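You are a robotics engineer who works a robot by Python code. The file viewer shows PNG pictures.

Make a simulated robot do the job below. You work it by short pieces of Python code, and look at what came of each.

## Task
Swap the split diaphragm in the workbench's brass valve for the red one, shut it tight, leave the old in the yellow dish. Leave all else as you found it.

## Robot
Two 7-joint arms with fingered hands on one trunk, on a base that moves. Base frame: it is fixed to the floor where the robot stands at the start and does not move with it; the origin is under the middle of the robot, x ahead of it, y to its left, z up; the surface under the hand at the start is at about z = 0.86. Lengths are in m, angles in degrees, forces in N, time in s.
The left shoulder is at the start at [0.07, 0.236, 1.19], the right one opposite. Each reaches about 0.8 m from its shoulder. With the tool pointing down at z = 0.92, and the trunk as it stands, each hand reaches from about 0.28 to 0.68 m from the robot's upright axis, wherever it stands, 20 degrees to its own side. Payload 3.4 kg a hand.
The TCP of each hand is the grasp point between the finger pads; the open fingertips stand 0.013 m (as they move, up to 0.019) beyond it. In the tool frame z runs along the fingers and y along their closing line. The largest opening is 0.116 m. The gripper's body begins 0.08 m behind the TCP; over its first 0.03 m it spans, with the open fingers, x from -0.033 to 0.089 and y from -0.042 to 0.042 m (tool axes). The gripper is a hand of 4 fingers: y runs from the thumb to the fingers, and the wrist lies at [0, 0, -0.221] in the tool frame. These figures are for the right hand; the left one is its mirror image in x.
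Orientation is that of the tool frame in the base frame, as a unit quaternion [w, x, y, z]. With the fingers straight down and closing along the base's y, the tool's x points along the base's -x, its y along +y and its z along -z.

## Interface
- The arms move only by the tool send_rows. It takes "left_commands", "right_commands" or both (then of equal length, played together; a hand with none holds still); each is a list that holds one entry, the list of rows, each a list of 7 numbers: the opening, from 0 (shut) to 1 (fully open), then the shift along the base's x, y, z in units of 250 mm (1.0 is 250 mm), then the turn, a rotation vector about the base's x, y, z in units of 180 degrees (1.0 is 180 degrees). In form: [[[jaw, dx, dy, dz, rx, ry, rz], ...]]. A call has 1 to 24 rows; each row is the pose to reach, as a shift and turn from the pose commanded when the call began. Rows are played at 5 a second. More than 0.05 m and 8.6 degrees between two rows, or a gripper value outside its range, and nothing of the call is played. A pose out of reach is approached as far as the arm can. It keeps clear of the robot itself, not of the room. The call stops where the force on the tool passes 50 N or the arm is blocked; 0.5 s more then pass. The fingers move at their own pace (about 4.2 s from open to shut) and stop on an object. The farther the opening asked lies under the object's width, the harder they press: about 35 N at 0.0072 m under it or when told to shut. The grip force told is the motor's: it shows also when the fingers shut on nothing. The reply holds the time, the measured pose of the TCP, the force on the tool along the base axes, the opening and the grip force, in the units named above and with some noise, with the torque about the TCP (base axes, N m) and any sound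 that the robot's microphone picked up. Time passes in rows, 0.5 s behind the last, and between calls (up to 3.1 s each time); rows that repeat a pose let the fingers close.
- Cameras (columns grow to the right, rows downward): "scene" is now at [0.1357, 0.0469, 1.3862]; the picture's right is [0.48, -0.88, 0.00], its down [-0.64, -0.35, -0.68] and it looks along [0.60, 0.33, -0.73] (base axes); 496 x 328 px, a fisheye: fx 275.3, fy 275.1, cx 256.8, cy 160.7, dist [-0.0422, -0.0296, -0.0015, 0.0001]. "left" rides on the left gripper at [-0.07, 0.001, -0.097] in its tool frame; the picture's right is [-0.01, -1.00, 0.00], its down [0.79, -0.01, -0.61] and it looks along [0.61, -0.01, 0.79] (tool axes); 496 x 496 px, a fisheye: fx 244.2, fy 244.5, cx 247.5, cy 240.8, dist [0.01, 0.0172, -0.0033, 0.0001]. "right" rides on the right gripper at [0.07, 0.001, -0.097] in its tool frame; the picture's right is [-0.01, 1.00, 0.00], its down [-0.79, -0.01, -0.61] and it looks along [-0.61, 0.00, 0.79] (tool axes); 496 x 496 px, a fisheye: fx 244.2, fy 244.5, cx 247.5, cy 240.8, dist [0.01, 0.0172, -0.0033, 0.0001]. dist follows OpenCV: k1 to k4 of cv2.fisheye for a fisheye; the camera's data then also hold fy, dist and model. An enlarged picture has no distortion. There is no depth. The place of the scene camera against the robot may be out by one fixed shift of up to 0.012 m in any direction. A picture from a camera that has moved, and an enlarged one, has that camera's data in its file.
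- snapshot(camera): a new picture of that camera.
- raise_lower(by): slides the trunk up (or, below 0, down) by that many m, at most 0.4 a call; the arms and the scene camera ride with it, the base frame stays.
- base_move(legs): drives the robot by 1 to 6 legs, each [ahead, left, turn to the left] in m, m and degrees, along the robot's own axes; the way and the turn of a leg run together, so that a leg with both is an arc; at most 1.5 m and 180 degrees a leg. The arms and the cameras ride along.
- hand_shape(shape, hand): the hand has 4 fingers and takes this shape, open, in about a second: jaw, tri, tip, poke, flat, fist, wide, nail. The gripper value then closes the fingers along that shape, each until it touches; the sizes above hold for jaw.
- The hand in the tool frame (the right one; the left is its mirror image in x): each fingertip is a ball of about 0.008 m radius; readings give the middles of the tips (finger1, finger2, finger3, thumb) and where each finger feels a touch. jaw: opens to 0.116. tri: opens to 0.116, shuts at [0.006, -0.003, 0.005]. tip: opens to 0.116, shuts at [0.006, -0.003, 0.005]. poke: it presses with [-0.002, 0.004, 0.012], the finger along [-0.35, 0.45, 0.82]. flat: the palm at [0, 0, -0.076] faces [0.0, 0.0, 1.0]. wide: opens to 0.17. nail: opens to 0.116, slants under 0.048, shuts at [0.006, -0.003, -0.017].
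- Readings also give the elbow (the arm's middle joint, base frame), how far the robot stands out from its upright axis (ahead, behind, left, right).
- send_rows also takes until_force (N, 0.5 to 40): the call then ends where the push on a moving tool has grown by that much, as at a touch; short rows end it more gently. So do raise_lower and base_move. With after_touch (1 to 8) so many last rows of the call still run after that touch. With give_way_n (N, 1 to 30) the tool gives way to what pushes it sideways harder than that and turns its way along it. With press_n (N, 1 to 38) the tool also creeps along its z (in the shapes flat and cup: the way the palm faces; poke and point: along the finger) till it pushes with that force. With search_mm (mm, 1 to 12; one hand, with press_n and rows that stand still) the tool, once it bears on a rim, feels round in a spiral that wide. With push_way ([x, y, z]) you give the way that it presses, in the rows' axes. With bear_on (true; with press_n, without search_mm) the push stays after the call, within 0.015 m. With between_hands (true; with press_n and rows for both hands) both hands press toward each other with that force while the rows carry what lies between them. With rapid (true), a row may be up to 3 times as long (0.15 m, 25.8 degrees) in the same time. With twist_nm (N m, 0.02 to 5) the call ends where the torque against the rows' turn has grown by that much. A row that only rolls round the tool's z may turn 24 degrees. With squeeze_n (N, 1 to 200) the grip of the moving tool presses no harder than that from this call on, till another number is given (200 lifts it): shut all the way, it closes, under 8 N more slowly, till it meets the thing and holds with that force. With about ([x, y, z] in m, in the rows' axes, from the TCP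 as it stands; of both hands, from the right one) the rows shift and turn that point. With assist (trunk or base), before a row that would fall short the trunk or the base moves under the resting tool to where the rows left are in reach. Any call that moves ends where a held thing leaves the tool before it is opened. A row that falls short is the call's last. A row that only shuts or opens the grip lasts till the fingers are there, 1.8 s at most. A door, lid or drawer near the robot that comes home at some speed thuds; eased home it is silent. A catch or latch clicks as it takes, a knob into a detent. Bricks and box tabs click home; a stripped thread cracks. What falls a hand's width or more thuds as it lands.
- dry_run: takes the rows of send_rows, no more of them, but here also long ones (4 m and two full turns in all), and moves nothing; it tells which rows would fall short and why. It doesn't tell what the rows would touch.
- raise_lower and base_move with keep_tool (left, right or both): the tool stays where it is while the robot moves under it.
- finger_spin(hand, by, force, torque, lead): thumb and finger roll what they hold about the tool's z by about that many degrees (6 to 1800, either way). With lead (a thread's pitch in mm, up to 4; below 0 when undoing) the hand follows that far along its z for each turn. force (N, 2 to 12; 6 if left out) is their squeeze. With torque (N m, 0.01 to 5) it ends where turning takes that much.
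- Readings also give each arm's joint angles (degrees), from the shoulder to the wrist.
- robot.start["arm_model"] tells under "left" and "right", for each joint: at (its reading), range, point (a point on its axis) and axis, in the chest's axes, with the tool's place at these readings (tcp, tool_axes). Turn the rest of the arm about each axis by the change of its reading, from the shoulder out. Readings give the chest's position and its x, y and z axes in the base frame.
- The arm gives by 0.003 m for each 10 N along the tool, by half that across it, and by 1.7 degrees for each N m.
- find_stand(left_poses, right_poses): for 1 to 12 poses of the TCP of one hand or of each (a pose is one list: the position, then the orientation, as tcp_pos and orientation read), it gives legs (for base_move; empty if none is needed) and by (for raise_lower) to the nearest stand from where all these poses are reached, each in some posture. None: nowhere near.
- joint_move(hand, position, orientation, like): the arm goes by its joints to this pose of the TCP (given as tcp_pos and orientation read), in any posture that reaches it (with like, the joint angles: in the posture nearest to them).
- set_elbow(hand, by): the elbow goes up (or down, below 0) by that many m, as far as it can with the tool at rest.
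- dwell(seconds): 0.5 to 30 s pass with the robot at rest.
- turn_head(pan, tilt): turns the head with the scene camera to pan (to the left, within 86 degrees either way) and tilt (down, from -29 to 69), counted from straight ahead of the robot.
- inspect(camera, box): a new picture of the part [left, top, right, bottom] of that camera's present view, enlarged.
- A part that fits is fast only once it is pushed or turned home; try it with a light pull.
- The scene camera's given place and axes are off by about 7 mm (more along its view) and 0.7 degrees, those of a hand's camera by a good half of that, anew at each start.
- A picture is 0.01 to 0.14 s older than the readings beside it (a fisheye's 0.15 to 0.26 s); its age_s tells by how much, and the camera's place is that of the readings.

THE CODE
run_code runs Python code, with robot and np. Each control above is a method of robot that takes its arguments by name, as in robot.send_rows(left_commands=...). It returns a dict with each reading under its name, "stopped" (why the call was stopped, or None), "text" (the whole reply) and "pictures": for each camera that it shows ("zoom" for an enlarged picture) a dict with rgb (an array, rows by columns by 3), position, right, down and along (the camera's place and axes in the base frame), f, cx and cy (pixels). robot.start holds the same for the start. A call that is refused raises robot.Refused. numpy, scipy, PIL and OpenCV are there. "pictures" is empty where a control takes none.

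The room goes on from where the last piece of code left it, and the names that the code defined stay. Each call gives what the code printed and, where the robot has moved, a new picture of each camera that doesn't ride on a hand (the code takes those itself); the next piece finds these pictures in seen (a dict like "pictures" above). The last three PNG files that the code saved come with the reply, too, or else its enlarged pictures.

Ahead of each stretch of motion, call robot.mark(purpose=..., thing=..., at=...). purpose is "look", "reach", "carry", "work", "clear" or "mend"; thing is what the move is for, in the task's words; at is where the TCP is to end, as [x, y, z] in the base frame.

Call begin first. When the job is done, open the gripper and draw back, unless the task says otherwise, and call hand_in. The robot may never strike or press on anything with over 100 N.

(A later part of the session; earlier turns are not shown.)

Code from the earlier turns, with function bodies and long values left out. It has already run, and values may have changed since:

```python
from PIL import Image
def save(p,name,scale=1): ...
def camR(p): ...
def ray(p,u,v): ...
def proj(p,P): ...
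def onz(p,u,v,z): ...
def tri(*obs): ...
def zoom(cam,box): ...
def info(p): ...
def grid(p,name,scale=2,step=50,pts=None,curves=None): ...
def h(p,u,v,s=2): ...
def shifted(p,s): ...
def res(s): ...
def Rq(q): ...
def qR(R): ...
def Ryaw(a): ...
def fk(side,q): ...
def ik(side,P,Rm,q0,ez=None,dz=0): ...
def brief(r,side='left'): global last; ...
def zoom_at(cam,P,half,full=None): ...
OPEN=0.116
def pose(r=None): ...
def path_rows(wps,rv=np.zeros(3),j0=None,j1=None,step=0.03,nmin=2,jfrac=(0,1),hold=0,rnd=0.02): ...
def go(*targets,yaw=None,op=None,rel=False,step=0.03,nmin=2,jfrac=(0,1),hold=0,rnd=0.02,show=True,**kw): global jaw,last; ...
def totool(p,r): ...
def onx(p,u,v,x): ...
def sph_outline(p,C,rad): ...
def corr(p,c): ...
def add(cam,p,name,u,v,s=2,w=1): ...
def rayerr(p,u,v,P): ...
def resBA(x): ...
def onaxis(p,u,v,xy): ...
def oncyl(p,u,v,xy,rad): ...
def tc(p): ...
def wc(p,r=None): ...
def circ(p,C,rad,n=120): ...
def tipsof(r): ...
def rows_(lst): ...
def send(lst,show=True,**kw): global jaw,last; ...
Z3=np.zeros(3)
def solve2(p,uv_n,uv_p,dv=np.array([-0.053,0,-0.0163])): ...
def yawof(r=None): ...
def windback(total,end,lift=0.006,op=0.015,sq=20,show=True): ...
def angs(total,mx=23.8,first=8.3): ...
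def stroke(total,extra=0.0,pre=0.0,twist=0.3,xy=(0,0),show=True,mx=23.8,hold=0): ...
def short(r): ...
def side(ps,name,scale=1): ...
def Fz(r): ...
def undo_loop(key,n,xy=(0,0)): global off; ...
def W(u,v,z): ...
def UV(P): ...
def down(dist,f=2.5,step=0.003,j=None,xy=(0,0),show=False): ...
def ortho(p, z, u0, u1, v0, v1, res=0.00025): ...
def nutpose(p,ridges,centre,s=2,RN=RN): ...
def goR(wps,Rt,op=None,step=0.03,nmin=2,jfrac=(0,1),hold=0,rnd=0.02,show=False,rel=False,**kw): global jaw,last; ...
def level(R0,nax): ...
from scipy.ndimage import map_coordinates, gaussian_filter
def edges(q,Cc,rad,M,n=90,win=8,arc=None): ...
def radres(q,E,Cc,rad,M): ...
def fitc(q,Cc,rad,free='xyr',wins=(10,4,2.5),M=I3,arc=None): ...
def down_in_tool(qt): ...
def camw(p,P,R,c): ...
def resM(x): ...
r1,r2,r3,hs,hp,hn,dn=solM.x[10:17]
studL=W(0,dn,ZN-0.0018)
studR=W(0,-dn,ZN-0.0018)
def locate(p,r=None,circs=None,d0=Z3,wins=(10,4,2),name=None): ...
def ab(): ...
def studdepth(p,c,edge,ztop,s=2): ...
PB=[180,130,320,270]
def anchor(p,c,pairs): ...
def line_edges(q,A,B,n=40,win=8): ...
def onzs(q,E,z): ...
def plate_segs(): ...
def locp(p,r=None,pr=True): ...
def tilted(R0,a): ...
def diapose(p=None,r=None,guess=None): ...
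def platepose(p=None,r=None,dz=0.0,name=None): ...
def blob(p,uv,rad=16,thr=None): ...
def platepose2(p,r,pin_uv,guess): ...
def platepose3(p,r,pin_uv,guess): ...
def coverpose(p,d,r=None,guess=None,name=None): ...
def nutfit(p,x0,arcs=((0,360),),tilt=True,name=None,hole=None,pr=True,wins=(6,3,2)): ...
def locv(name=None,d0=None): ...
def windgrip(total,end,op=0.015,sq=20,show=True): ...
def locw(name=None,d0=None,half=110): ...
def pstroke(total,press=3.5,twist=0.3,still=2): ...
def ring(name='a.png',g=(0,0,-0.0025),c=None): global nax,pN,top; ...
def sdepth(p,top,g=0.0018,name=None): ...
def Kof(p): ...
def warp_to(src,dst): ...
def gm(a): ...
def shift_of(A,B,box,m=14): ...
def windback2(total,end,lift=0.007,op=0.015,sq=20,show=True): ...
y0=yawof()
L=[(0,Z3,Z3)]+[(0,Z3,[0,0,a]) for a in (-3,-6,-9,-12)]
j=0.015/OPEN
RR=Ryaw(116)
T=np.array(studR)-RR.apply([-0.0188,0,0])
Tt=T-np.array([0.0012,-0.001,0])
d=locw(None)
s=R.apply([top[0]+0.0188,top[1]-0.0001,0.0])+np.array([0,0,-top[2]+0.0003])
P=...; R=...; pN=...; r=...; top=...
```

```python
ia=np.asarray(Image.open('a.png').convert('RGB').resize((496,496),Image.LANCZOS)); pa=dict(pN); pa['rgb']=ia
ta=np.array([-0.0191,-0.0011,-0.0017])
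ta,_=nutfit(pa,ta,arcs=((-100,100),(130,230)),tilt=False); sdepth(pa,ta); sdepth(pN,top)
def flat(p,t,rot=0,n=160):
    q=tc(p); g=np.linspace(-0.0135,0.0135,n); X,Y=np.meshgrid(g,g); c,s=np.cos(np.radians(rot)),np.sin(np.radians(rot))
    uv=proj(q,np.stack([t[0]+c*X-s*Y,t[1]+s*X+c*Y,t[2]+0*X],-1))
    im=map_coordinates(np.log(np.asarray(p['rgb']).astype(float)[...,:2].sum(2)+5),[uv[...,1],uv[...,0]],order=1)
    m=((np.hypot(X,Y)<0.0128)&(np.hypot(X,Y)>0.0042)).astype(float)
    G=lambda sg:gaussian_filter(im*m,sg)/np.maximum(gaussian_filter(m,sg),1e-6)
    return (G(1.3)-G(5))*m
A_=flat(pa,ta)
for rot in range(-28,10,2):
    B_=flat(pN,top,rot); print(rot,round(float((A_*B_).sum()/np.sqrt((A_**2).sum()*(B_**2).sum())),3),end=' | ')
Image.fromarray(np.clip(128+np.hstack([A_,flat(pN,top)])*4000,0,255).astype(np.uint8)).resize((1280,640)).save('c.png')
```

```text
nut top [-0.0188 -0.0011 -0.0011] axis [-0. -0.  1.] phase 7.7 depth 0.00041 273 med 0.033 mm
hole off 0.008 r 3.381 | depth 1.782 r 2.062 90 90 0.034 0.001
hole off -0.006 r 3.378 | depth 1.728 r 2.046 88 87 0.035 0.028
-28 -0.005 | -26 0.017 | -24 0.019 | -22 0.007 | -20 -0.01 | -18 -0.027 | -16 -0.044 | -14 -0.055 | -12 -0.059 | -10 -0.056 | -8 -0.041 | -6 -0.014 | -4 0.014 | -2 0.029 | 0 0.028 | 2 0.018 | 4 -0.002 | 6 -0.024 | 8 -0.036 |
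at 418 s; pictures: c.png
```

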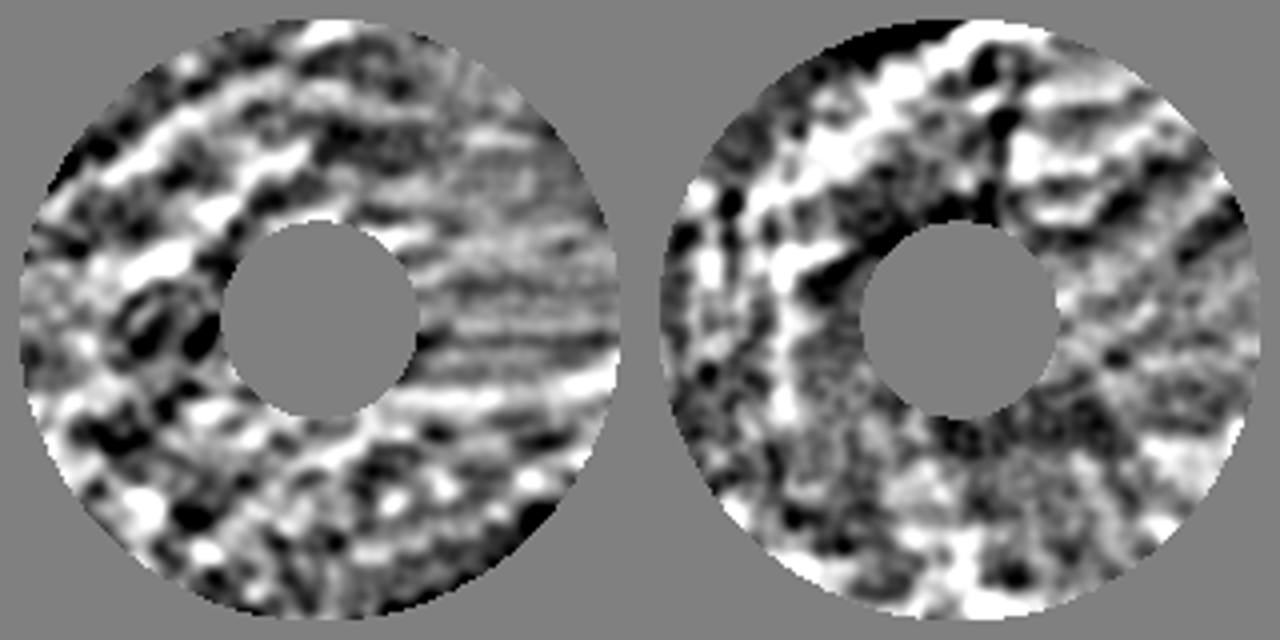

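```python
P,R=pose(); phR=(8.7-95.27)%15
robot.mark(purpose='clear',thing='right thumb nut',at=[float(P[0]),float(P[1]),0.992])
r=send([(0.036/OPEN,Z3,Z3),(0.038/OPEN,[0,0,0.008],Z3),(0.04/OPEN,[0,0,0.024],Z3),(0.04/OPEN,[0,0,0.036],Z3)],show=False); short(r)
pUpR=zoom('left',PB); P,R=pose()
try:
    t_r,_=nutfit(pUpR,R.inv().apply(W(0,-dn,0.956)-P-d),arcs=((-100,100),(130,230)),tilt=False,wins=(16,6,2.5),name='c.png'); print('yaw',yawof(),'world phase before release',phR)
except Exception as ex: print(ex)
RL2=Ryaw(-100)
T=np.array(studL)-RL2.apply([-0.0188,0,0]); T[2]=0.956
robot.mark(purpose='reach',thing='left thumb nut',at=[float(v) for v in T])
Tt=T-np.array([0.0003,0.0003,0]); Tt[2]=0.979
tot=(-100-yawof())%360; N=21; L=[]
w=np.r_[0.5,np.ones(N-2),0.5]; fr=np.cumsum(w)/w.sum()
for i in range(N):
    t=(i+1)/N; k=min(1,t/0.85); k=k*k*(3-2*k)
    z=np.interp(t,[0,0.15,0.72,1],[P[2],1.001,0.999,Tt[2]])
    L.append((0.04/OPEN,[(Tt[0]-P[0])*k,(Tt[1]-P[1])*k,z-P[2]],[0,0,tot*fr[i]]))
print(tot,tot/w.sum())
r=send(L+[L[-1]],show=False); short(r)
pN=zoom('left',PB); P,R=pose()
d=locw(None)
top,nax=nutfit(pN,R.inv().apply(W(0,dn,0.956)-P-d),arcs=((-100,100),(130,230)),tilt=False,name='a.png',wins=(12,6,2.5)); print(yawof())
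grid(zoom_at('scene',W(0,0,0.94),40),'b.png')
```

```text
420.1 [0.5515 0.1645 0.9914] yaw 94.5 j7 -130.5 F [1.4, 0.0, 0.4] M [0.06, 0.0, 0.01] op 0.0406 0.0 stop: None []
nut top [-0.0198 -0.0011  0.0349] axis [0. 0. 1.] phase 7.2 depth 0.00053 290 med 0.017 mm
yaw 94.45819984313466 world phase before release 3.430000000000007
165.54180015686535 8.277090007843267
425.0 [0.5292 0.3045 0.9788] yaw -100.0 j7 21.4 F [-0.1, 0.1, -0.2] M [-0.01, -0.01, -0.01] op 0.0406 0.0 stop: None []
locate [ 0.0001 -0.0009 -0.0001] [84, 86, 76] med 0.070 mm
TCP [0.0067 0.0701 0.9787]
nut top [-0.0188  0.001   0.022 ] axis [-0. -0.  1.] phase 6.9 depth 0.00054 299 med 0.014 mm
-99.97814097614203
at 425 s; pictures: scene, c.png, a.png, b.png
```

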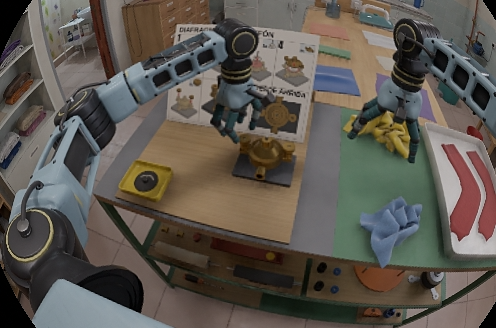

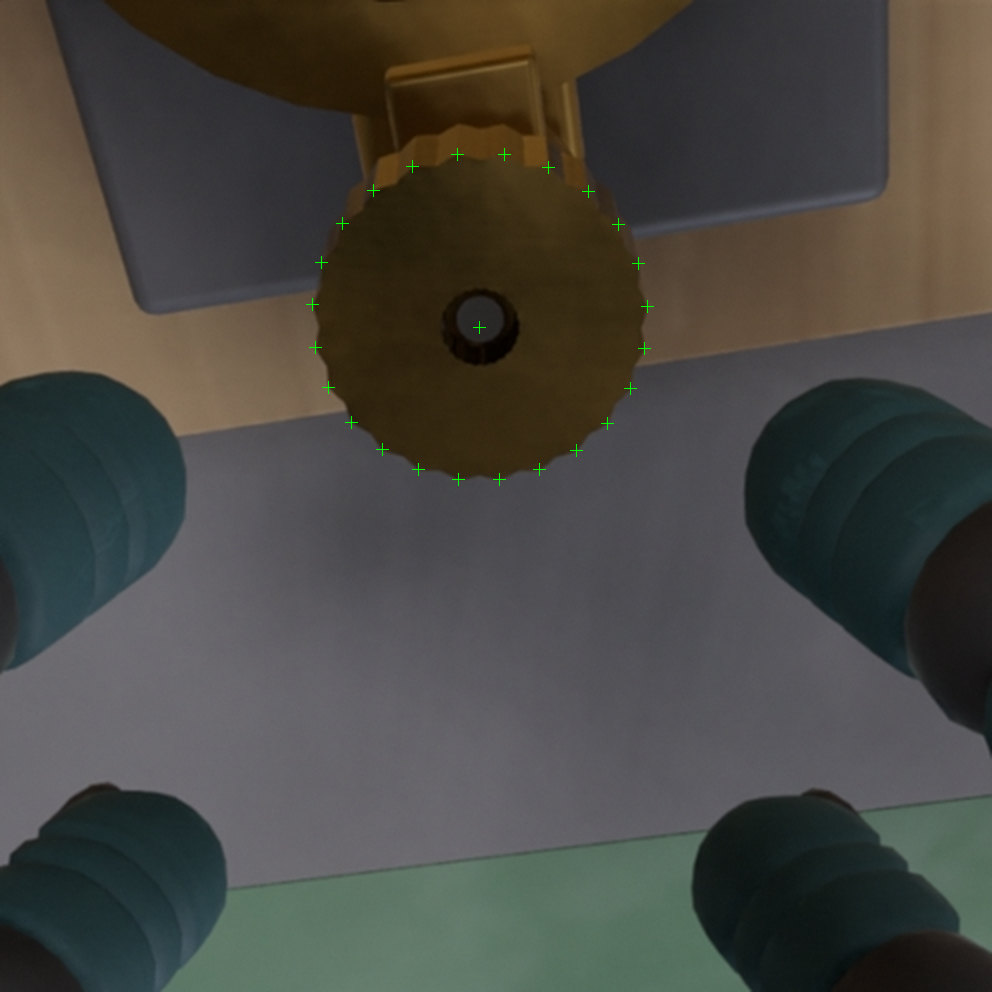

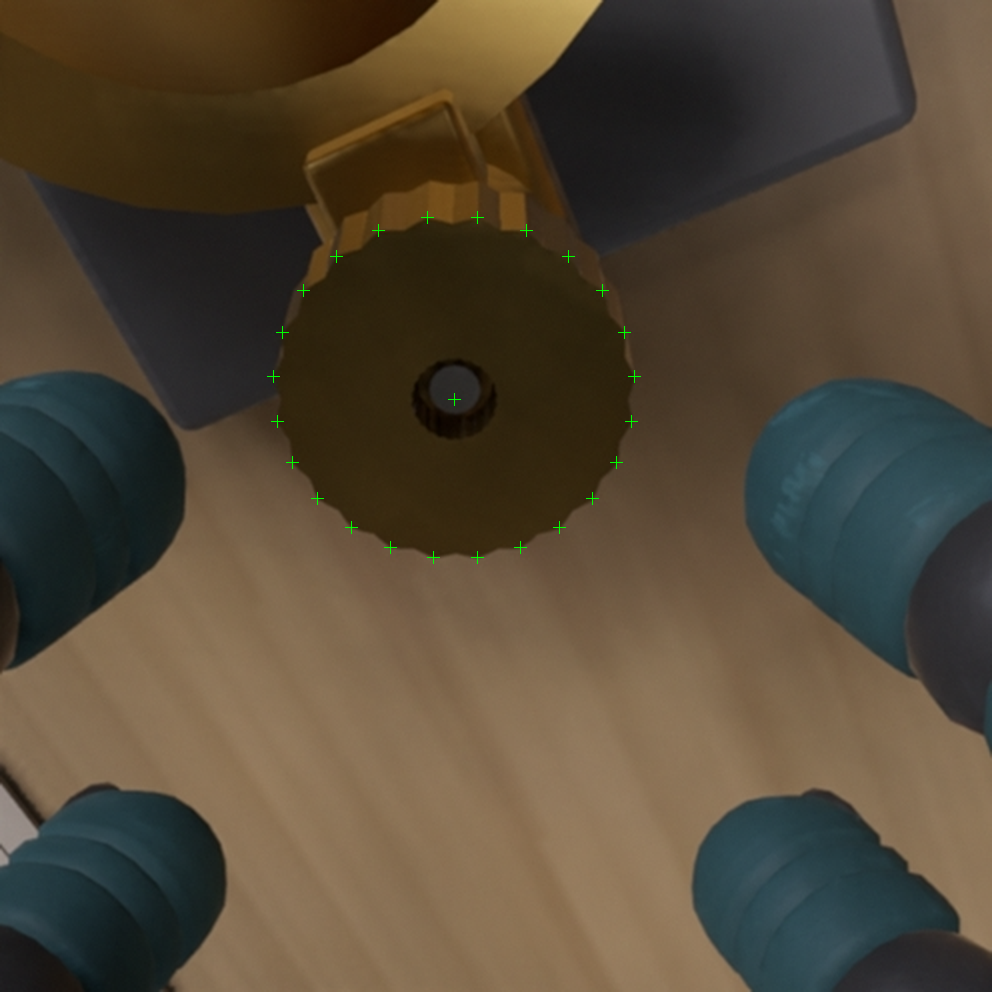

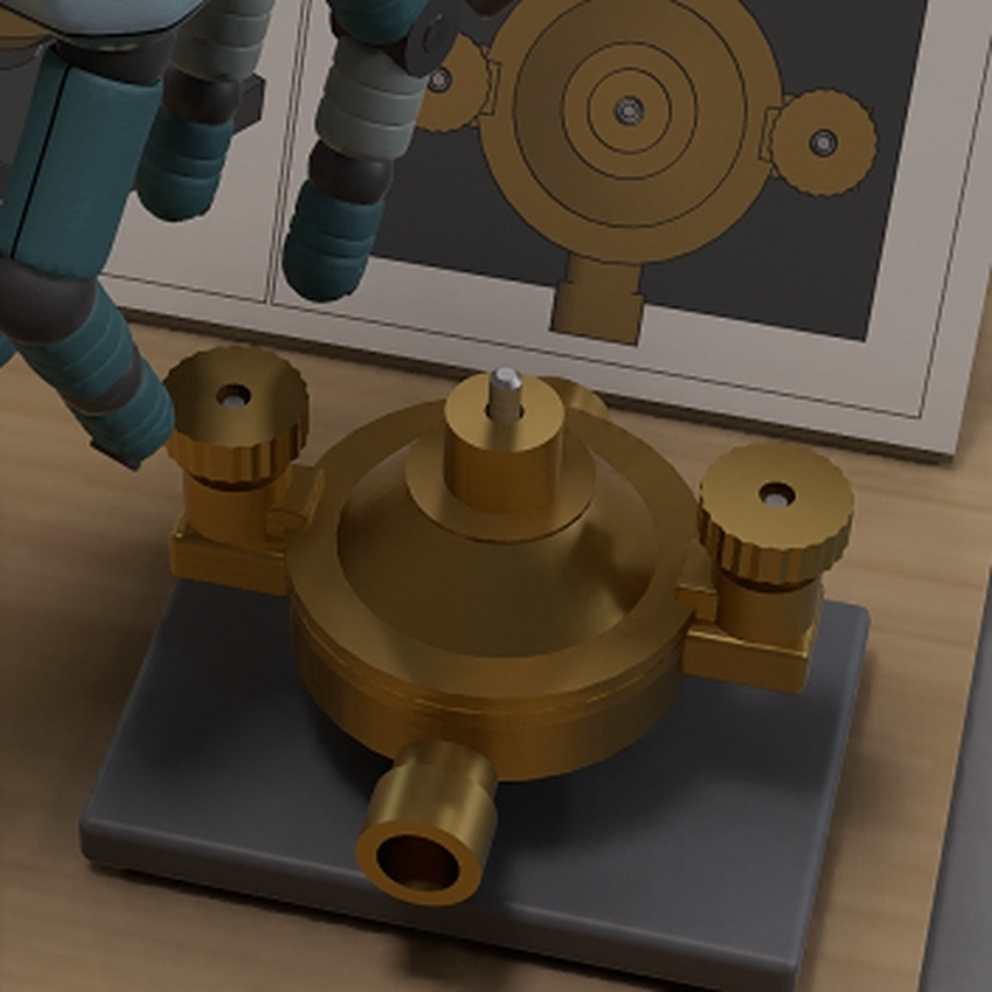

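```python
P,R=pose()
s=R.apply([top[0]+0.0188,(top[1]-0.0001)*0.7,0.0])+np.array([0,0,-top[2]+0.0006])
r=send([(0.04/OPEN,s*[1,1,0.4],Z3),(0.037/OPEN,s*[1,1,0.8],Z3),(0.037/OPEN,s,Z3),(0.033/OPEN,s,Z3),(0,s,Z3),(0,s,Z3),(0,s,Z3)],squeeze_n=18,show=False); short(r)
pN=zoom('left',PB)
top,nax=nutfit(pN,[-0.0188,0,-0.0005],arcs=((-100,100),(130,230)),tilt=False,name='a.png',wins=(12,6,2.5)); print(yawof()); sdepth(pN,top)
if abs(top[0]+0.0188)<0.0015 and abs(top[2])<0.0025:
    P,R=pose()
    robot.mark(purpose='work',thing='left thumb nut',at=[float(v) for v in P])
    abt=[float(v) for v in R.apply([top[0],top[1],0.005])]
    r=send([(0,Z3,[0,0,-2.0*i]) for i in range(1,10)],about=abt,twist_nm=0.3); short(r)
    pN=zoom('left',PB)
    top,nax=nutfit(pN,top,arcs=((-100,100),(130,230)),tilt=False,name='b.png',wins=(12,6,2.5)); print(yawof()); sdepth(pN,top)
```

```text
428.6 [0.5292 0.3038 0.9573] yaw -100.2 j7 20.8 F [-0.08, 0.05, 0.27] M [0.04, -0.02, -0.07] op 0.0149 18.5 stop: None []
nut top [-0.0198 -0.0003  0.0004] axis [ 0. -0.  1.] phase 6.7 depth 0.00053 238 med 0.013 mm
-100.22734290811974
hole off 0.005 r 3.377 | depth 1.779 r 2.041 89 88 0.035 0.001
clock: 431.2
left_tcp_pos: [0.5355, 0.3014, 0.9579]
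left_orientation: [0.001, 0.855, 0.518, -0.002]
left_force: [-2.1, 0.4, 0.9]
left_moment: [0.0, 0.02, 0.17]
left_opening: 0.015
left_finger_force: 18.2
left_shape: tip
left_fingertips: [[-0.0189, 0.0179, 0.0041], [0.0179, 0.0055, 0.0048], [0.0194, -0.0052, 0.0058], [-0.0181, -0.0186, 0.0039]]
left_touch: [[-0.019, 0.0132, 0.004], -, -, [-0.0188, -0.0148, 0.0041]]
left_joint angles: [72.2, 50.3, -66.4, 84.1, 77.7, -98.3, 2.9]
left_elbow: [0.2594, 0.4311, 1.1448]
left joints allow a turn about the tool's z of: [170.0, -170.0]
robot x, y, heading: [0.0019, 0.001, -0.1]
chest position: [0.0042, 0.0019, 1.1916]
431.2 [0.5355 0.3014 0.9579] yaw -117.6 j7 2.9 F [-2.1, 0.4, 0.9] M [0.0, 0.02, 0.17] op 0.015 18.2 stop: None []
nut top [-0.0196 -0.0003  0.0002] axis [ 0. -0.  1.] phase 10.6 depth 0.00053 234 med 0.016 mm
-117.58075954074818
hole off 0.017 r 3.376 | depth 1.726 r 2.034 90 90 0.033 0.006
at 431 s; pictures: scene, a.png, b.png
```

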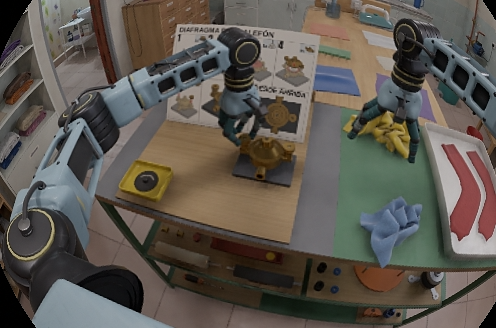

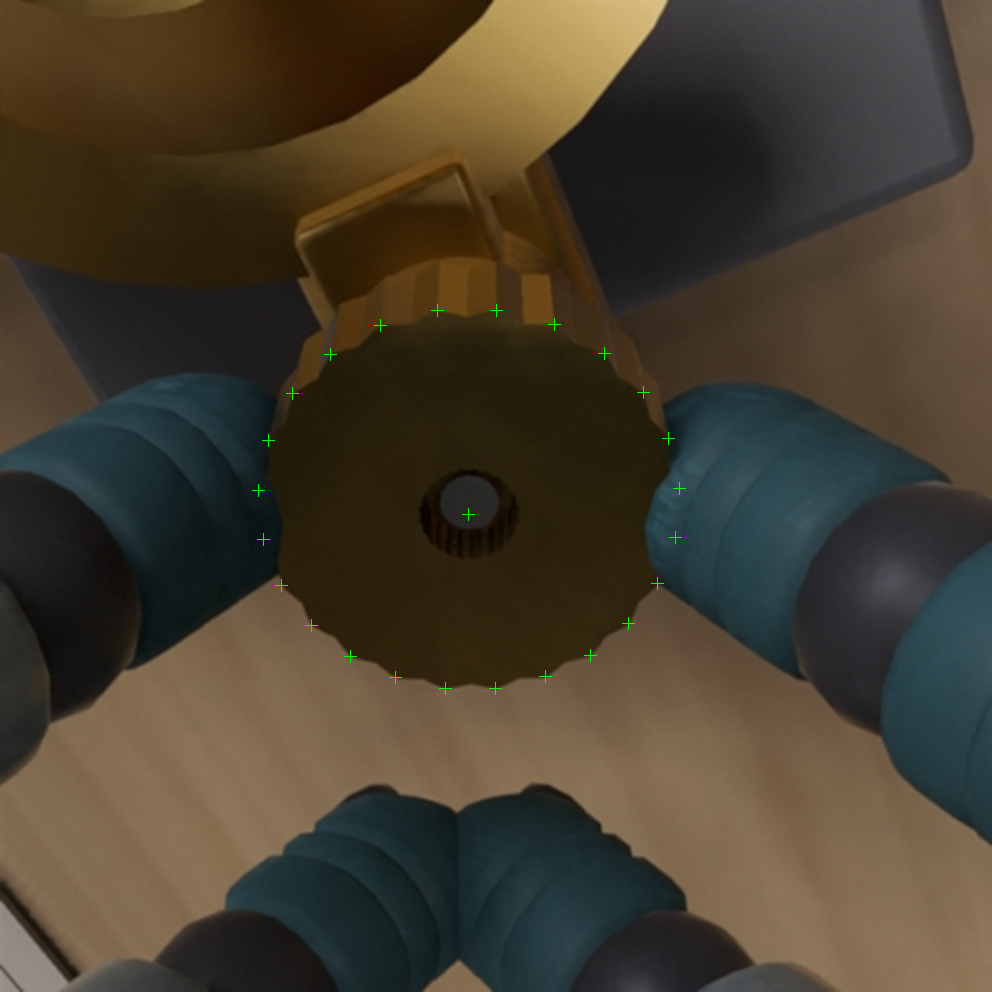

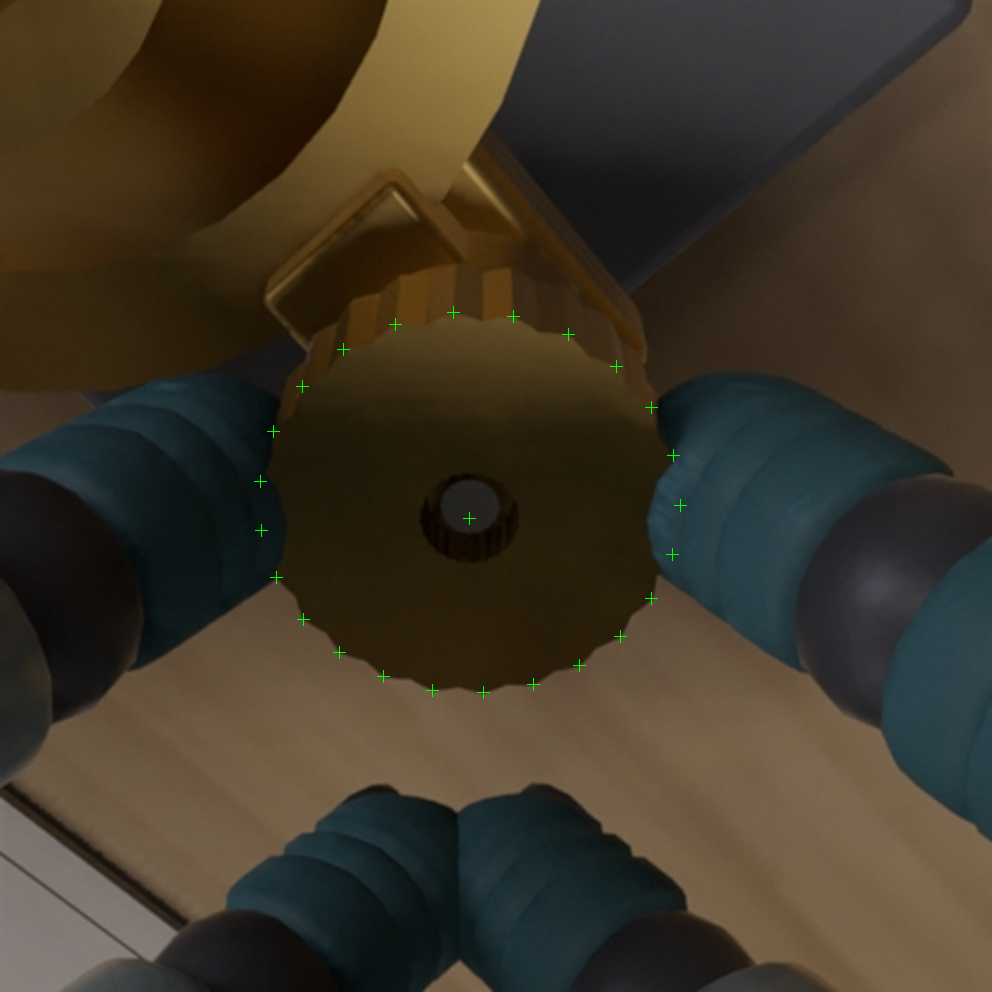

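```python
P,R=pose()
abt=[float(v) for v in R.apply([top[0],top[1],0.005])]
r=send([(0,Z3,Z3)]+[(0,[-0.0002,0,0],[0,0,-2.2*i]) for i in range(1,10)],about=abt,twist_nm=0.42,squeeze_n=35); short(r)
pN=zoom('left',PB)
top,nax=nutfit(pN,top,arcs=((-100,100),(130,230)),tilt=False,name='a.png',wins=(12,6,2.5)); print(yawof()); sdepth(pN,top)
P,R=pose(); print('torque about nut',r['left_moment'][2]-np.cross(R.apply(top),r['left_force'])[2])
grid(zoom_at('scene',W(0,dn*0.6,0.96),26),'b.png')
```

```text
clock: 433.6
left_tcp_pos: [0.5407, 0.2976, 0.9564]
left_orientation: [0.0, 0.93, 0.366, -0.001]
left_force: [-1.6, -0.8, -1.1]
left_moment: [0.03, -0.02, 0.33]
left_opening: 0.015
left_finger_force: 34.9
left_shape: tip
left_fingertips: [[-0.0193, 0.0173, 0.0036], [0.0179, 0.0055, 0.0048], [0.0198, -0.0036, 0.0039], [-0.0181, -0.0186, 0.0039]]
left_touch: [[-0.0194, 0.013, 0.0037], -, -, [-0.0187, -0.0154, 0.0036]]
left_joint angles: [74.0, 49.4, -68.7, 82.7, 78.5, -97.4, -16.4]
left_elbow: [0.2639, 0.4262, 1.1443]
left joints allow a turn about the tool's z of: [150.0, -190.0]
robot x, y, heading: [0.0019, 0.001, -0.1]
chest position: [0.0045, 0.0018, 1.1919]
433.6 [0.5407 0.2976 0.9564] yaw -137.0 j7 -16.4 F [-1.6, -0.8, -1.1] M [0.03, -0.02, 0.33] op 0.015 34.9 stop: None []
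nut top [-0.0195 -0.0005 -0.    ] axis [ 0. -0.  1.] phase 8.8 depth 0.00054 243 med 0.016 mm
-137.03588425328493
hole off 0.024 r 3.358 | depth 1.725 r 2.046 90 89 0.034 0.0
torque about nut 0.3390743396053644
at 434 s; pictures: scene, a.png, b.png
```

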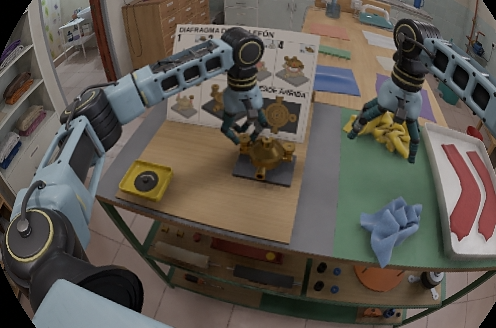

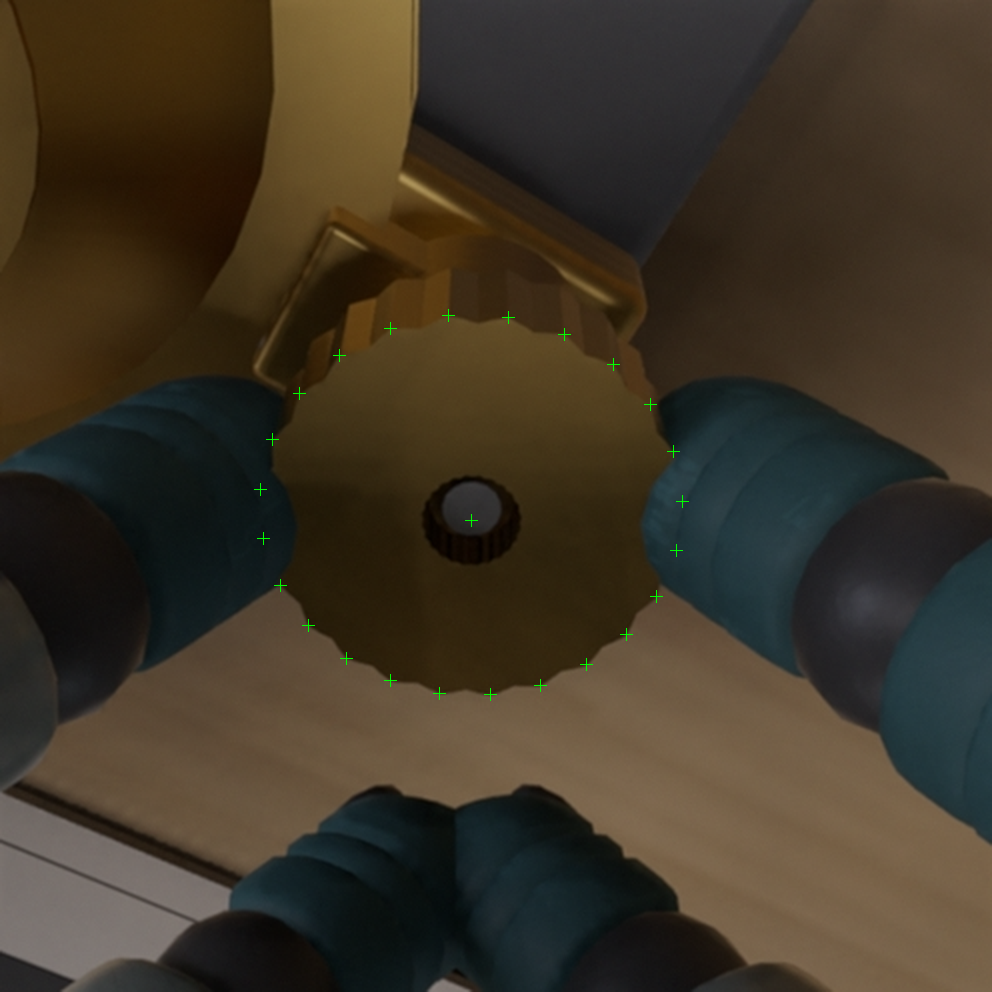

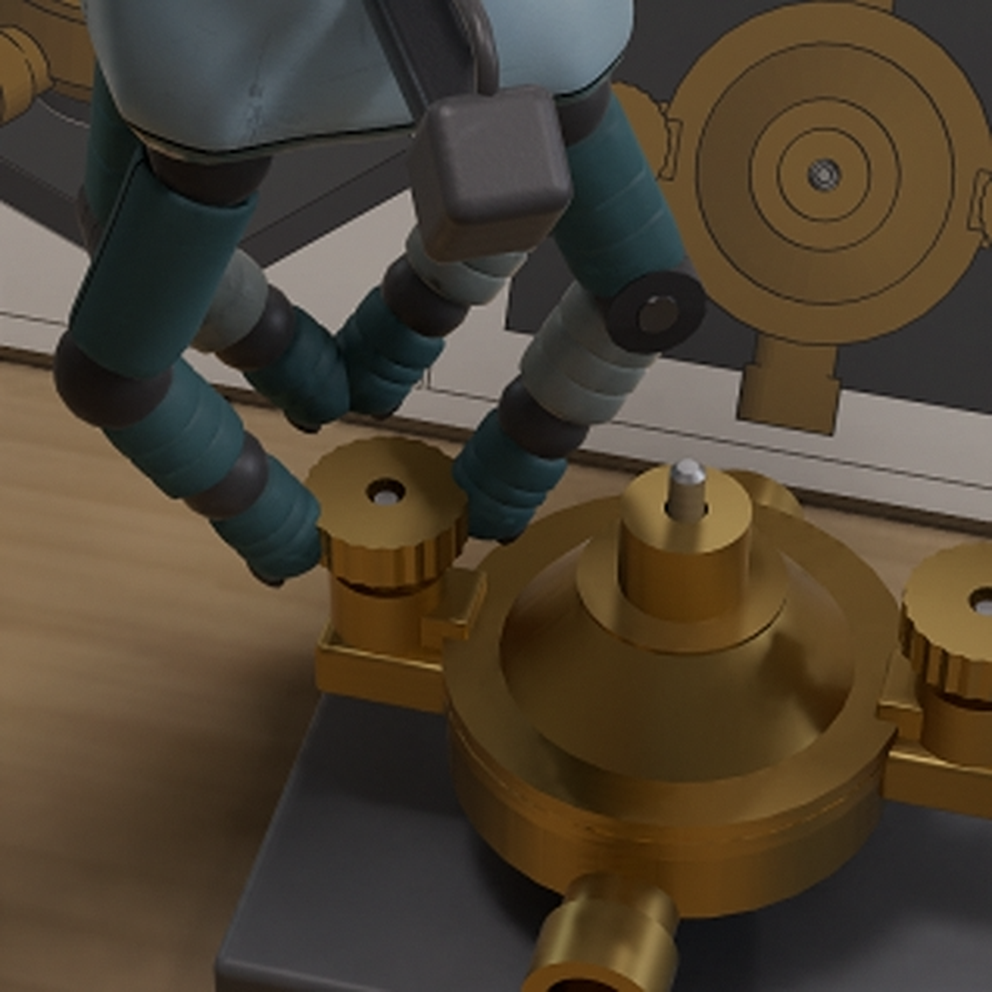

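```python
P,R=pose(); phL=(8.8+137.04)%15
robot.mark(purpose='clear',thing='left thumb nut',at=[float(P[0]),float(P[1]),0.992])
r=send([(0.032/OPEN,Z3,Z3),(0.033/OPEN,[0,0,0.008],Z3),(0.036/OPEN,[0,0,0.024],Z3),(0.04/OPEN,[0,0,0.036],Z3)],show=False); short(r)
pUpL=zoom('left',PB); P,R=pose()
t_l,_=nutfit(pUpL,[-0.0195,-0.0005,0.0352],arcs=((-100,100),(130,230)),tilt=False,wins=(16,6,2.5),name='c.png'); print('yaw',yawof(),'world phase before release',phL)
sdepth(pUpL,t_l); sdepth(pUpR,t_r)
```

```text
435.6 [0.541  0.2973 0.9944] yaw -137.4 j7 -16.7 F [0.6, -0.1, 0.4] M [0.02, -0.01, -0.04] op 0.0391 0.1 stop: None []
nut top [-0.0196 -0.0014  0.0343] axis [-0. -0.  1.] phase 7.4 depth 0.00053 289 med 0.020 mm
yaw -137.43938242340985 world phase before release 10.840000000000003
hole off 0.012 r 3.345 | depth 1.840 r 2.050 90 90 0.006 0.001
hole off -0.004 r 3.365 | depth 1.852 r 2.048 85 90 0.011 0.002
at 436 s; pictures: scene, c.png
```

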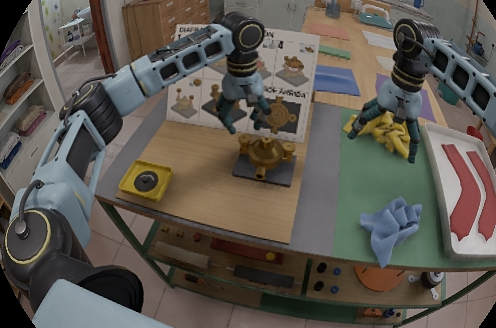

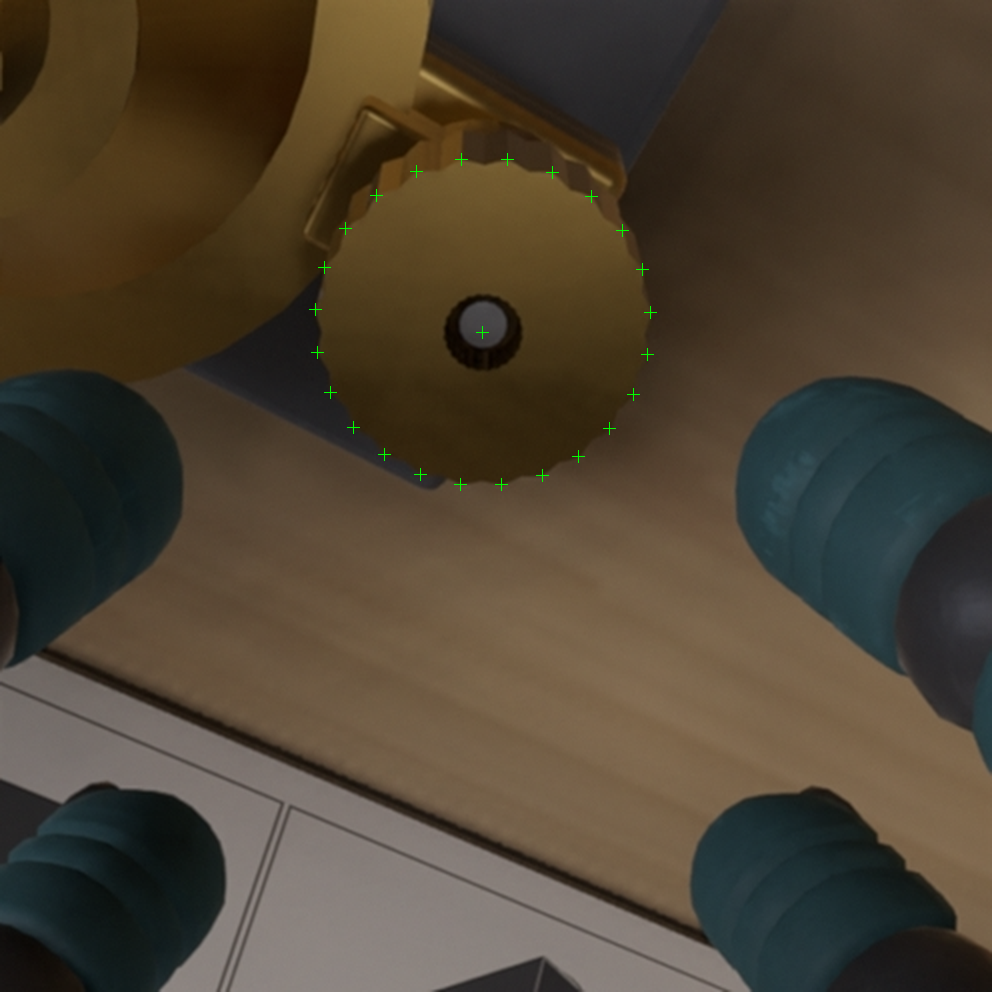

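```python
P,R=pose()
RR=Ryaw(128)
T=np.array(studR)-RR.apply([-0.0188,0,0]); T[2]=0.956
robot.mark(purpose='reach',thing='right thumb nut',at=[float(v) for v in T])
Tt=T-np.array([0.0018,-0.0012,0]); Tt[2]=0.979
tot=-((yawof()-128)%360); N=13; L=[]
w=np.r_[0.6,np.ones(N-2),0.5]; fr=np.cumsum(w)/w.sum()
for i in range(N):
    t=(i+1)/N; k=min(1,t/0.85); k=k*k*(3-2*k)
    z=np.interp(t,[0,0.15,0.7,1],[P[2],1.002,0.999,Tt[2]])
    L.append((0.04/OPEN,[(Tt[0]-P[0])*k,(Tt[1]-P[1])*k,z-P[2]],[0,0,tot*fr[i]]))
print(tot,tot/w.sum())
r=send(L+[L[-1]],show=False); short(r)
pN=zoom('left',PB); P,R=pose()
d=locw(None)
top,nax=nutfit(pN,R.inv().apply(W(0,-dn,0.956)-P-d),arcs=((-100,100),(130,230)),tilt=False,name='a.png',wins=(12,6,2.5)); print(yawof())
assert abs(top[0]+0.019)<0.004 and abs(top[1])<0.004 and abs(top[2]-0.022)<0.005
s=R.apply([top[0]+0.0188,(top[1]-0.0001)*0.7,0.0])+np.array([0,0,-top[2]+0.0008])
r=send([(0.04/OPEN,s*[1,1,0.4],Z3),(0.037/OPEN,s*[1,1,0.8],Z3),(0.037/OPEN,s,Z3),(0.033/OPEN,s,Z3),(0,s,Z3),(0,s,Z3),(0,s,Z3)],squeeze_n=35,show=False); short(r)
pN=zoom('left',PB)
top,nax=nutfit(pN,[-0.0188,0,-0.0005],arcs=((-100,100),(130,230)),tilt=False,name='b.png',wins=(12,6,2.5)); print(yawof()); sdepth(pN,top)
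```

```text
-94.56061757659018 -7.814927072445469
438.8 [0.5631 0.1701 0.9785] yaw 127.9 j7 -99.7 F [-0.1, 0.0, 0.4] M [-0.01, -0.01, 0.0] op 0.0392 0.1 stop: None []
locate [ 0.0012 -0.0021  0.0001] [90, 79, 75] med 0.052 mm
TCP [ 0.0073 -0.0699  0.9786]
nut top [-0.019   0.0001  0.0221] axis [0. 0. 1.] phase 10.7 depth 0.00053 297 med 0.015 mm
127.89501631484765
442.2 [0.5634 0.1708 0.957 ] yaw 127.9 j7 -99.7 F [0.16, 0.16, 0.1] M [-0.05, 0.02, 0.0] op 0.0152 34.7 stop: None []
nut top [-0.0185  0.0012 -0.0007] axis [ 0. -0.  1.] phase 10.8 depth 0.00052 284 med 0.023 mm
127.94553223289148
hole off 0.000 r 3.357 | depth 1.750 r 2.045 90 90 0.033 0.002
at 442 s; pictures: scene, a.png, b.png
```

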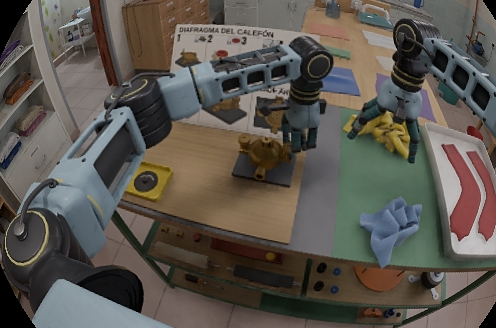

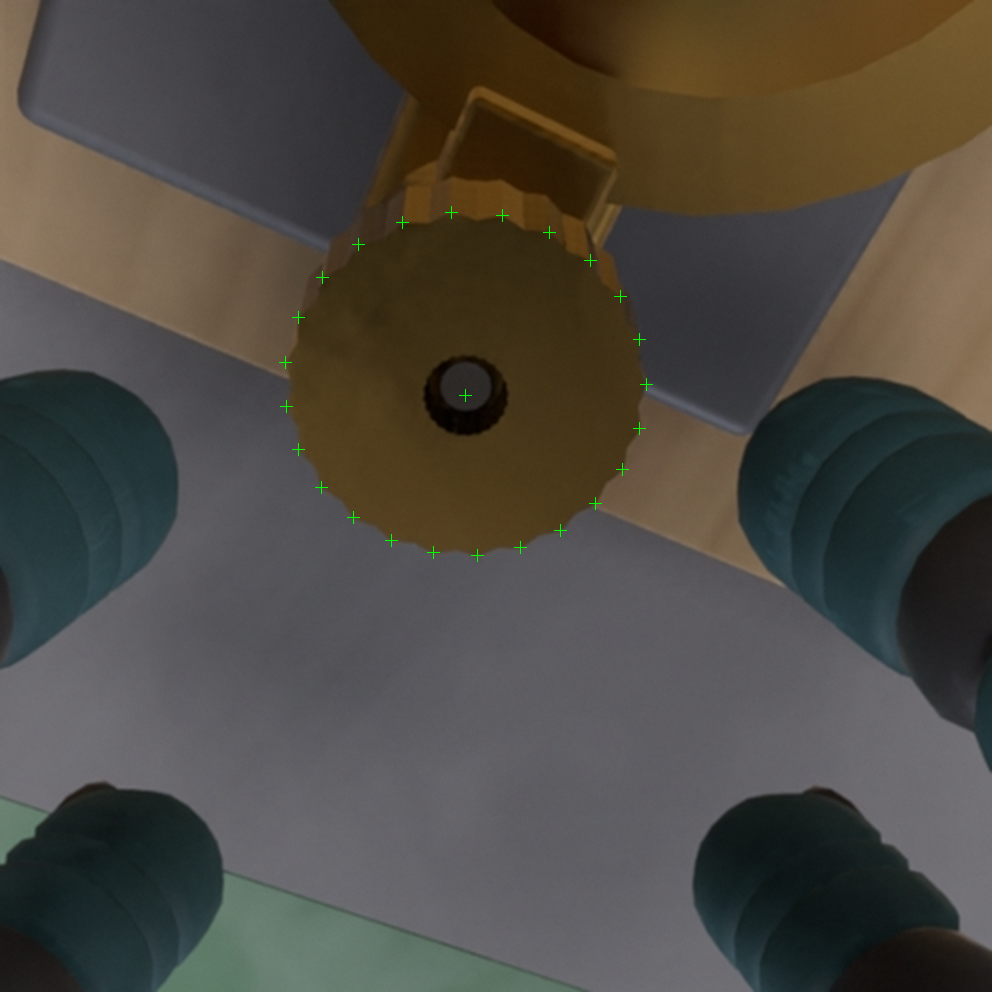

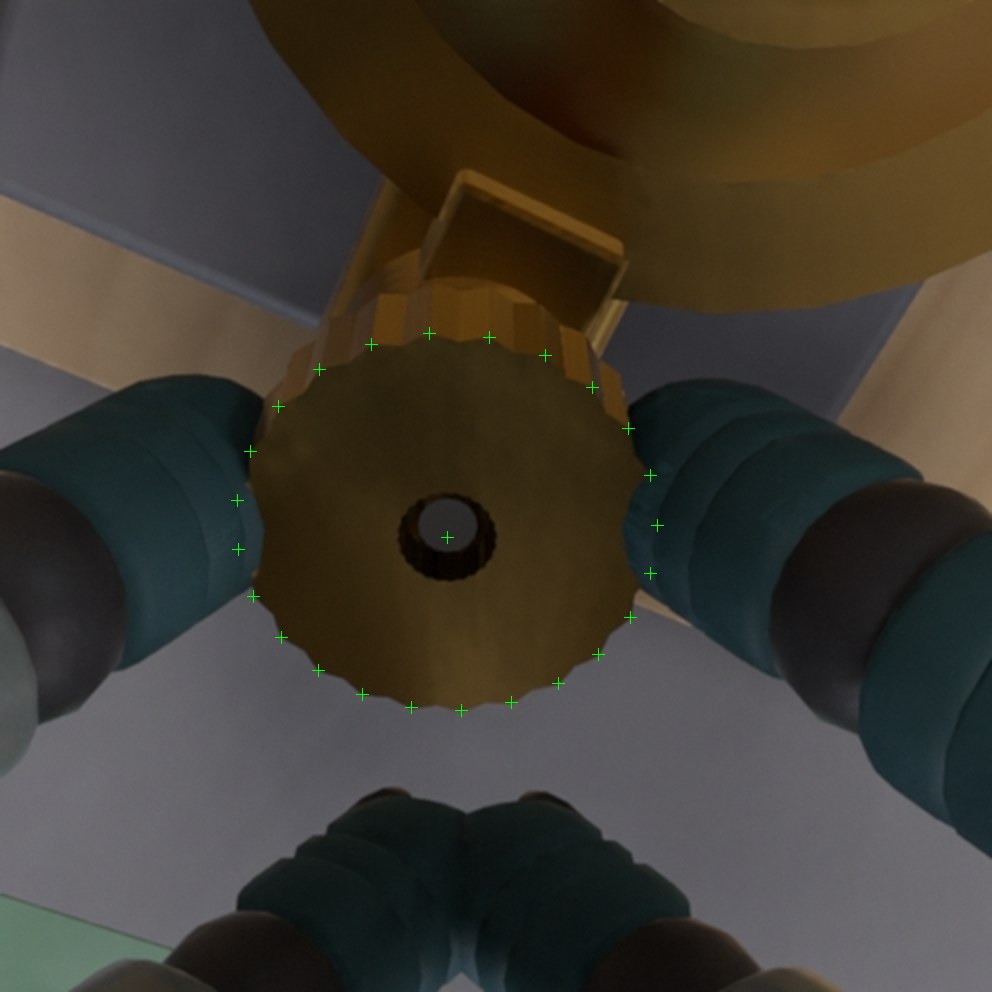

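```python
P,R=pose()
robot.mark(purpose='work',thing='right thumb nut',at=[float(v) for v in (np.array(studR)-Ryaw(98).apply([-0.0188,0,0])+[0,0,0.002])])
abt=[float(v) for v in R.apply([top[0],top[1],0.005])]
r=send([(0,Z3,[0,0,-2.5*i]) for i in range(1,13)],about=abt,twist_nm=0.42); short(r)
pN=zoom('left',PB)
top,nax=nutfit(pN,top,arcs=((-100,100),(130,230)),tilt=False,name='a.png',wins=(12,6,2.5)); print(yawof()); sdepth(pN,top)
P,R=pose(); print('torque about nut',r['left_moment'][2]-np.cross(R.apply(top),r['left_force'])[2])
print(robot.start['left_tcp_pos'],robot.start['left_orientation'])
```

```text
clock: 447.2
left_tcp_pos: [0.5545, 0.1659, 0.9561]
left_orientation: [0.001, 0.757, -0.654, 0.003]
left_force: [-2.2, 4.8, -0.1]
left_moment: [-0.04, 0.04, 0.34]
left_opening: 0.0152
left_finger_force: 34.7
left_shape: tip
left_fingertips: [[-0.0185, 0.0183, 0.0038], [0.0192, 0.004, 0.0038], [0.0185, -0.0057, 0.0028], [-0.0189, -0.0164, 0.0023]]
left_touch: [[-0.018, 0.0151, 0.0045], -, -, [-0.0184, -0.0137, 0.0032]]
left_joint angles: [79.1, 31.7, -75.5, 77.7, 79.0, -96.2, -127.5]
left_elbow: [0.3134, 0.357, 1.1544]
left joints allow a turn about the tool's z of: [40.0, -310.0]
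robot x, y, heading: [0.0019, 0.001, -0.1]
chest position: [0.0036, 0.0017, 1.1919]
447.2 [0.5545 0.1659 0.9561] yaw 98.3 j7 -127.5 F [-2.2, 4.8, -0.1] M [-0.04, 0.04, 0.34] op 0.0152 34.7 stop: None []
nut top [-0.018   0.0011 -0.0002] axis [-0. -0.  1.] phase 2.3 depth 0.00053 252 med 0.023 mm
98.34962639413926
hole off -0.013 r 3.384 | depth 1.777 r 2.052 90 90 0.032 0.005
torque about nut 0.31866567155162434
[0.3559, 0.4271, 1.122] [0.0, 0.0, 1.0, 0.0]
at 447 s; pictures: scene, a.png
```

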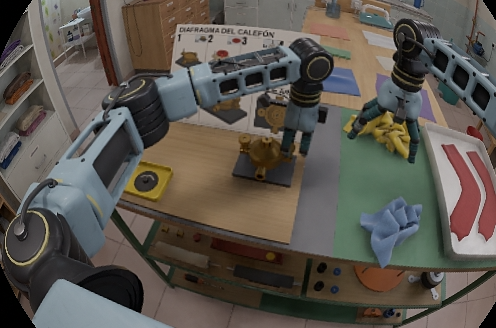

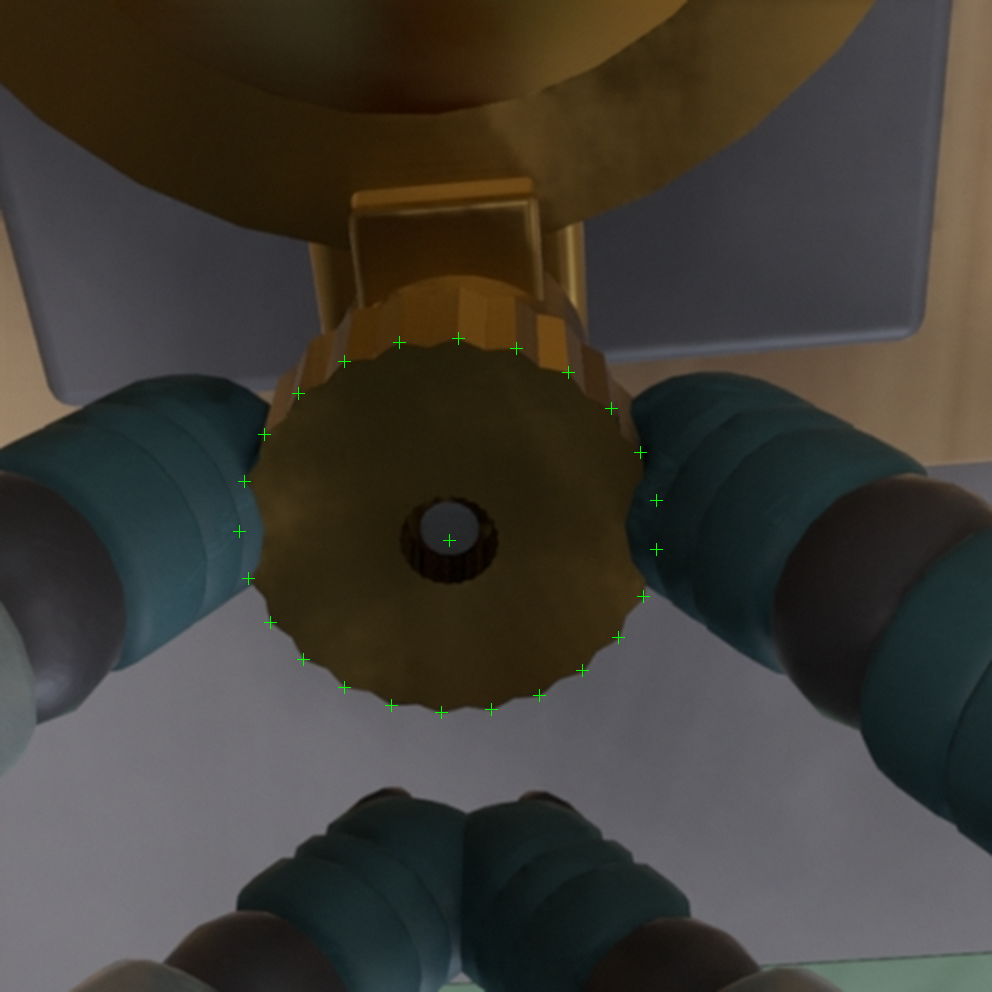

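```python
P,R=pose()
E=[0.42,0.33,1.11]
robot.mark(purpose='clear',thing='brass valve',at=E)
r=send([(0.036/OPEN,Z3,Z3),(0.038/OPEN,[0,0,0.008],Z3),(0.04/OPEN,[0,0,0.024],Z3),(0.044/OPEN,[0,0,0.042],Z3)],show=False); short(r)
pUpR=zoom('left',PB); P,R=pose()
t_r,_=nutfit(pUpR,[-0.0185,0.0005,0.041],arcs=((-100,100),(130,230)),tilt=False,wins=(16,6,2.5)); print('yaw',yawof()); sdepth(pUpR,t_r)
r=goR([P+[-0.006,0.005,0.03],E],None,op=OPEN,hold=2,step=0.022)
pS=zoom_at('scene',W(0,0,0.94),40); grid(pS,'a.png')
fS=robot.snapshot(camera='scene')['pictures']['scene']; fL=robot.snapshot(camera='left')['pictures']['left']
Image.fromarray(np.vstack([robot.start['pictures']['scene']['rgb'],fS['rgb']]).astype(np.uint8)).resize((992,1312),Image.LANCZOS).save('b.png')
grid(fL,'c.png')
```

```text
449.6 [0.5528 0.1653 0.999 ] yaw 97.9 j7 -127.6 F [0.3, -0.4, -0.7] M [0.0, -0.01, 0.0] op 0.0439 0.0 stop: None []
nut top [-0.0196 -0.0004  0.0402] axis [-0. -0.  1.] phase 0.7 depth 0.00052 294 med 0.016 mm
yaw 97.86527167221814
hole off -0.003 r 3.364 | depth 1.847 r 2.047 90 90 0.003 0.001
453.1 [0.421  0.3326 1.1107] yaw 97.7 j7 -132.7 F [-0.38, 0.34, -0.02] M [-0.01, -0.03, -0.02] op 0.1162 0.1 stop: None []
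at 453 s; pictures: scene, a.png, b.png, c.png
```

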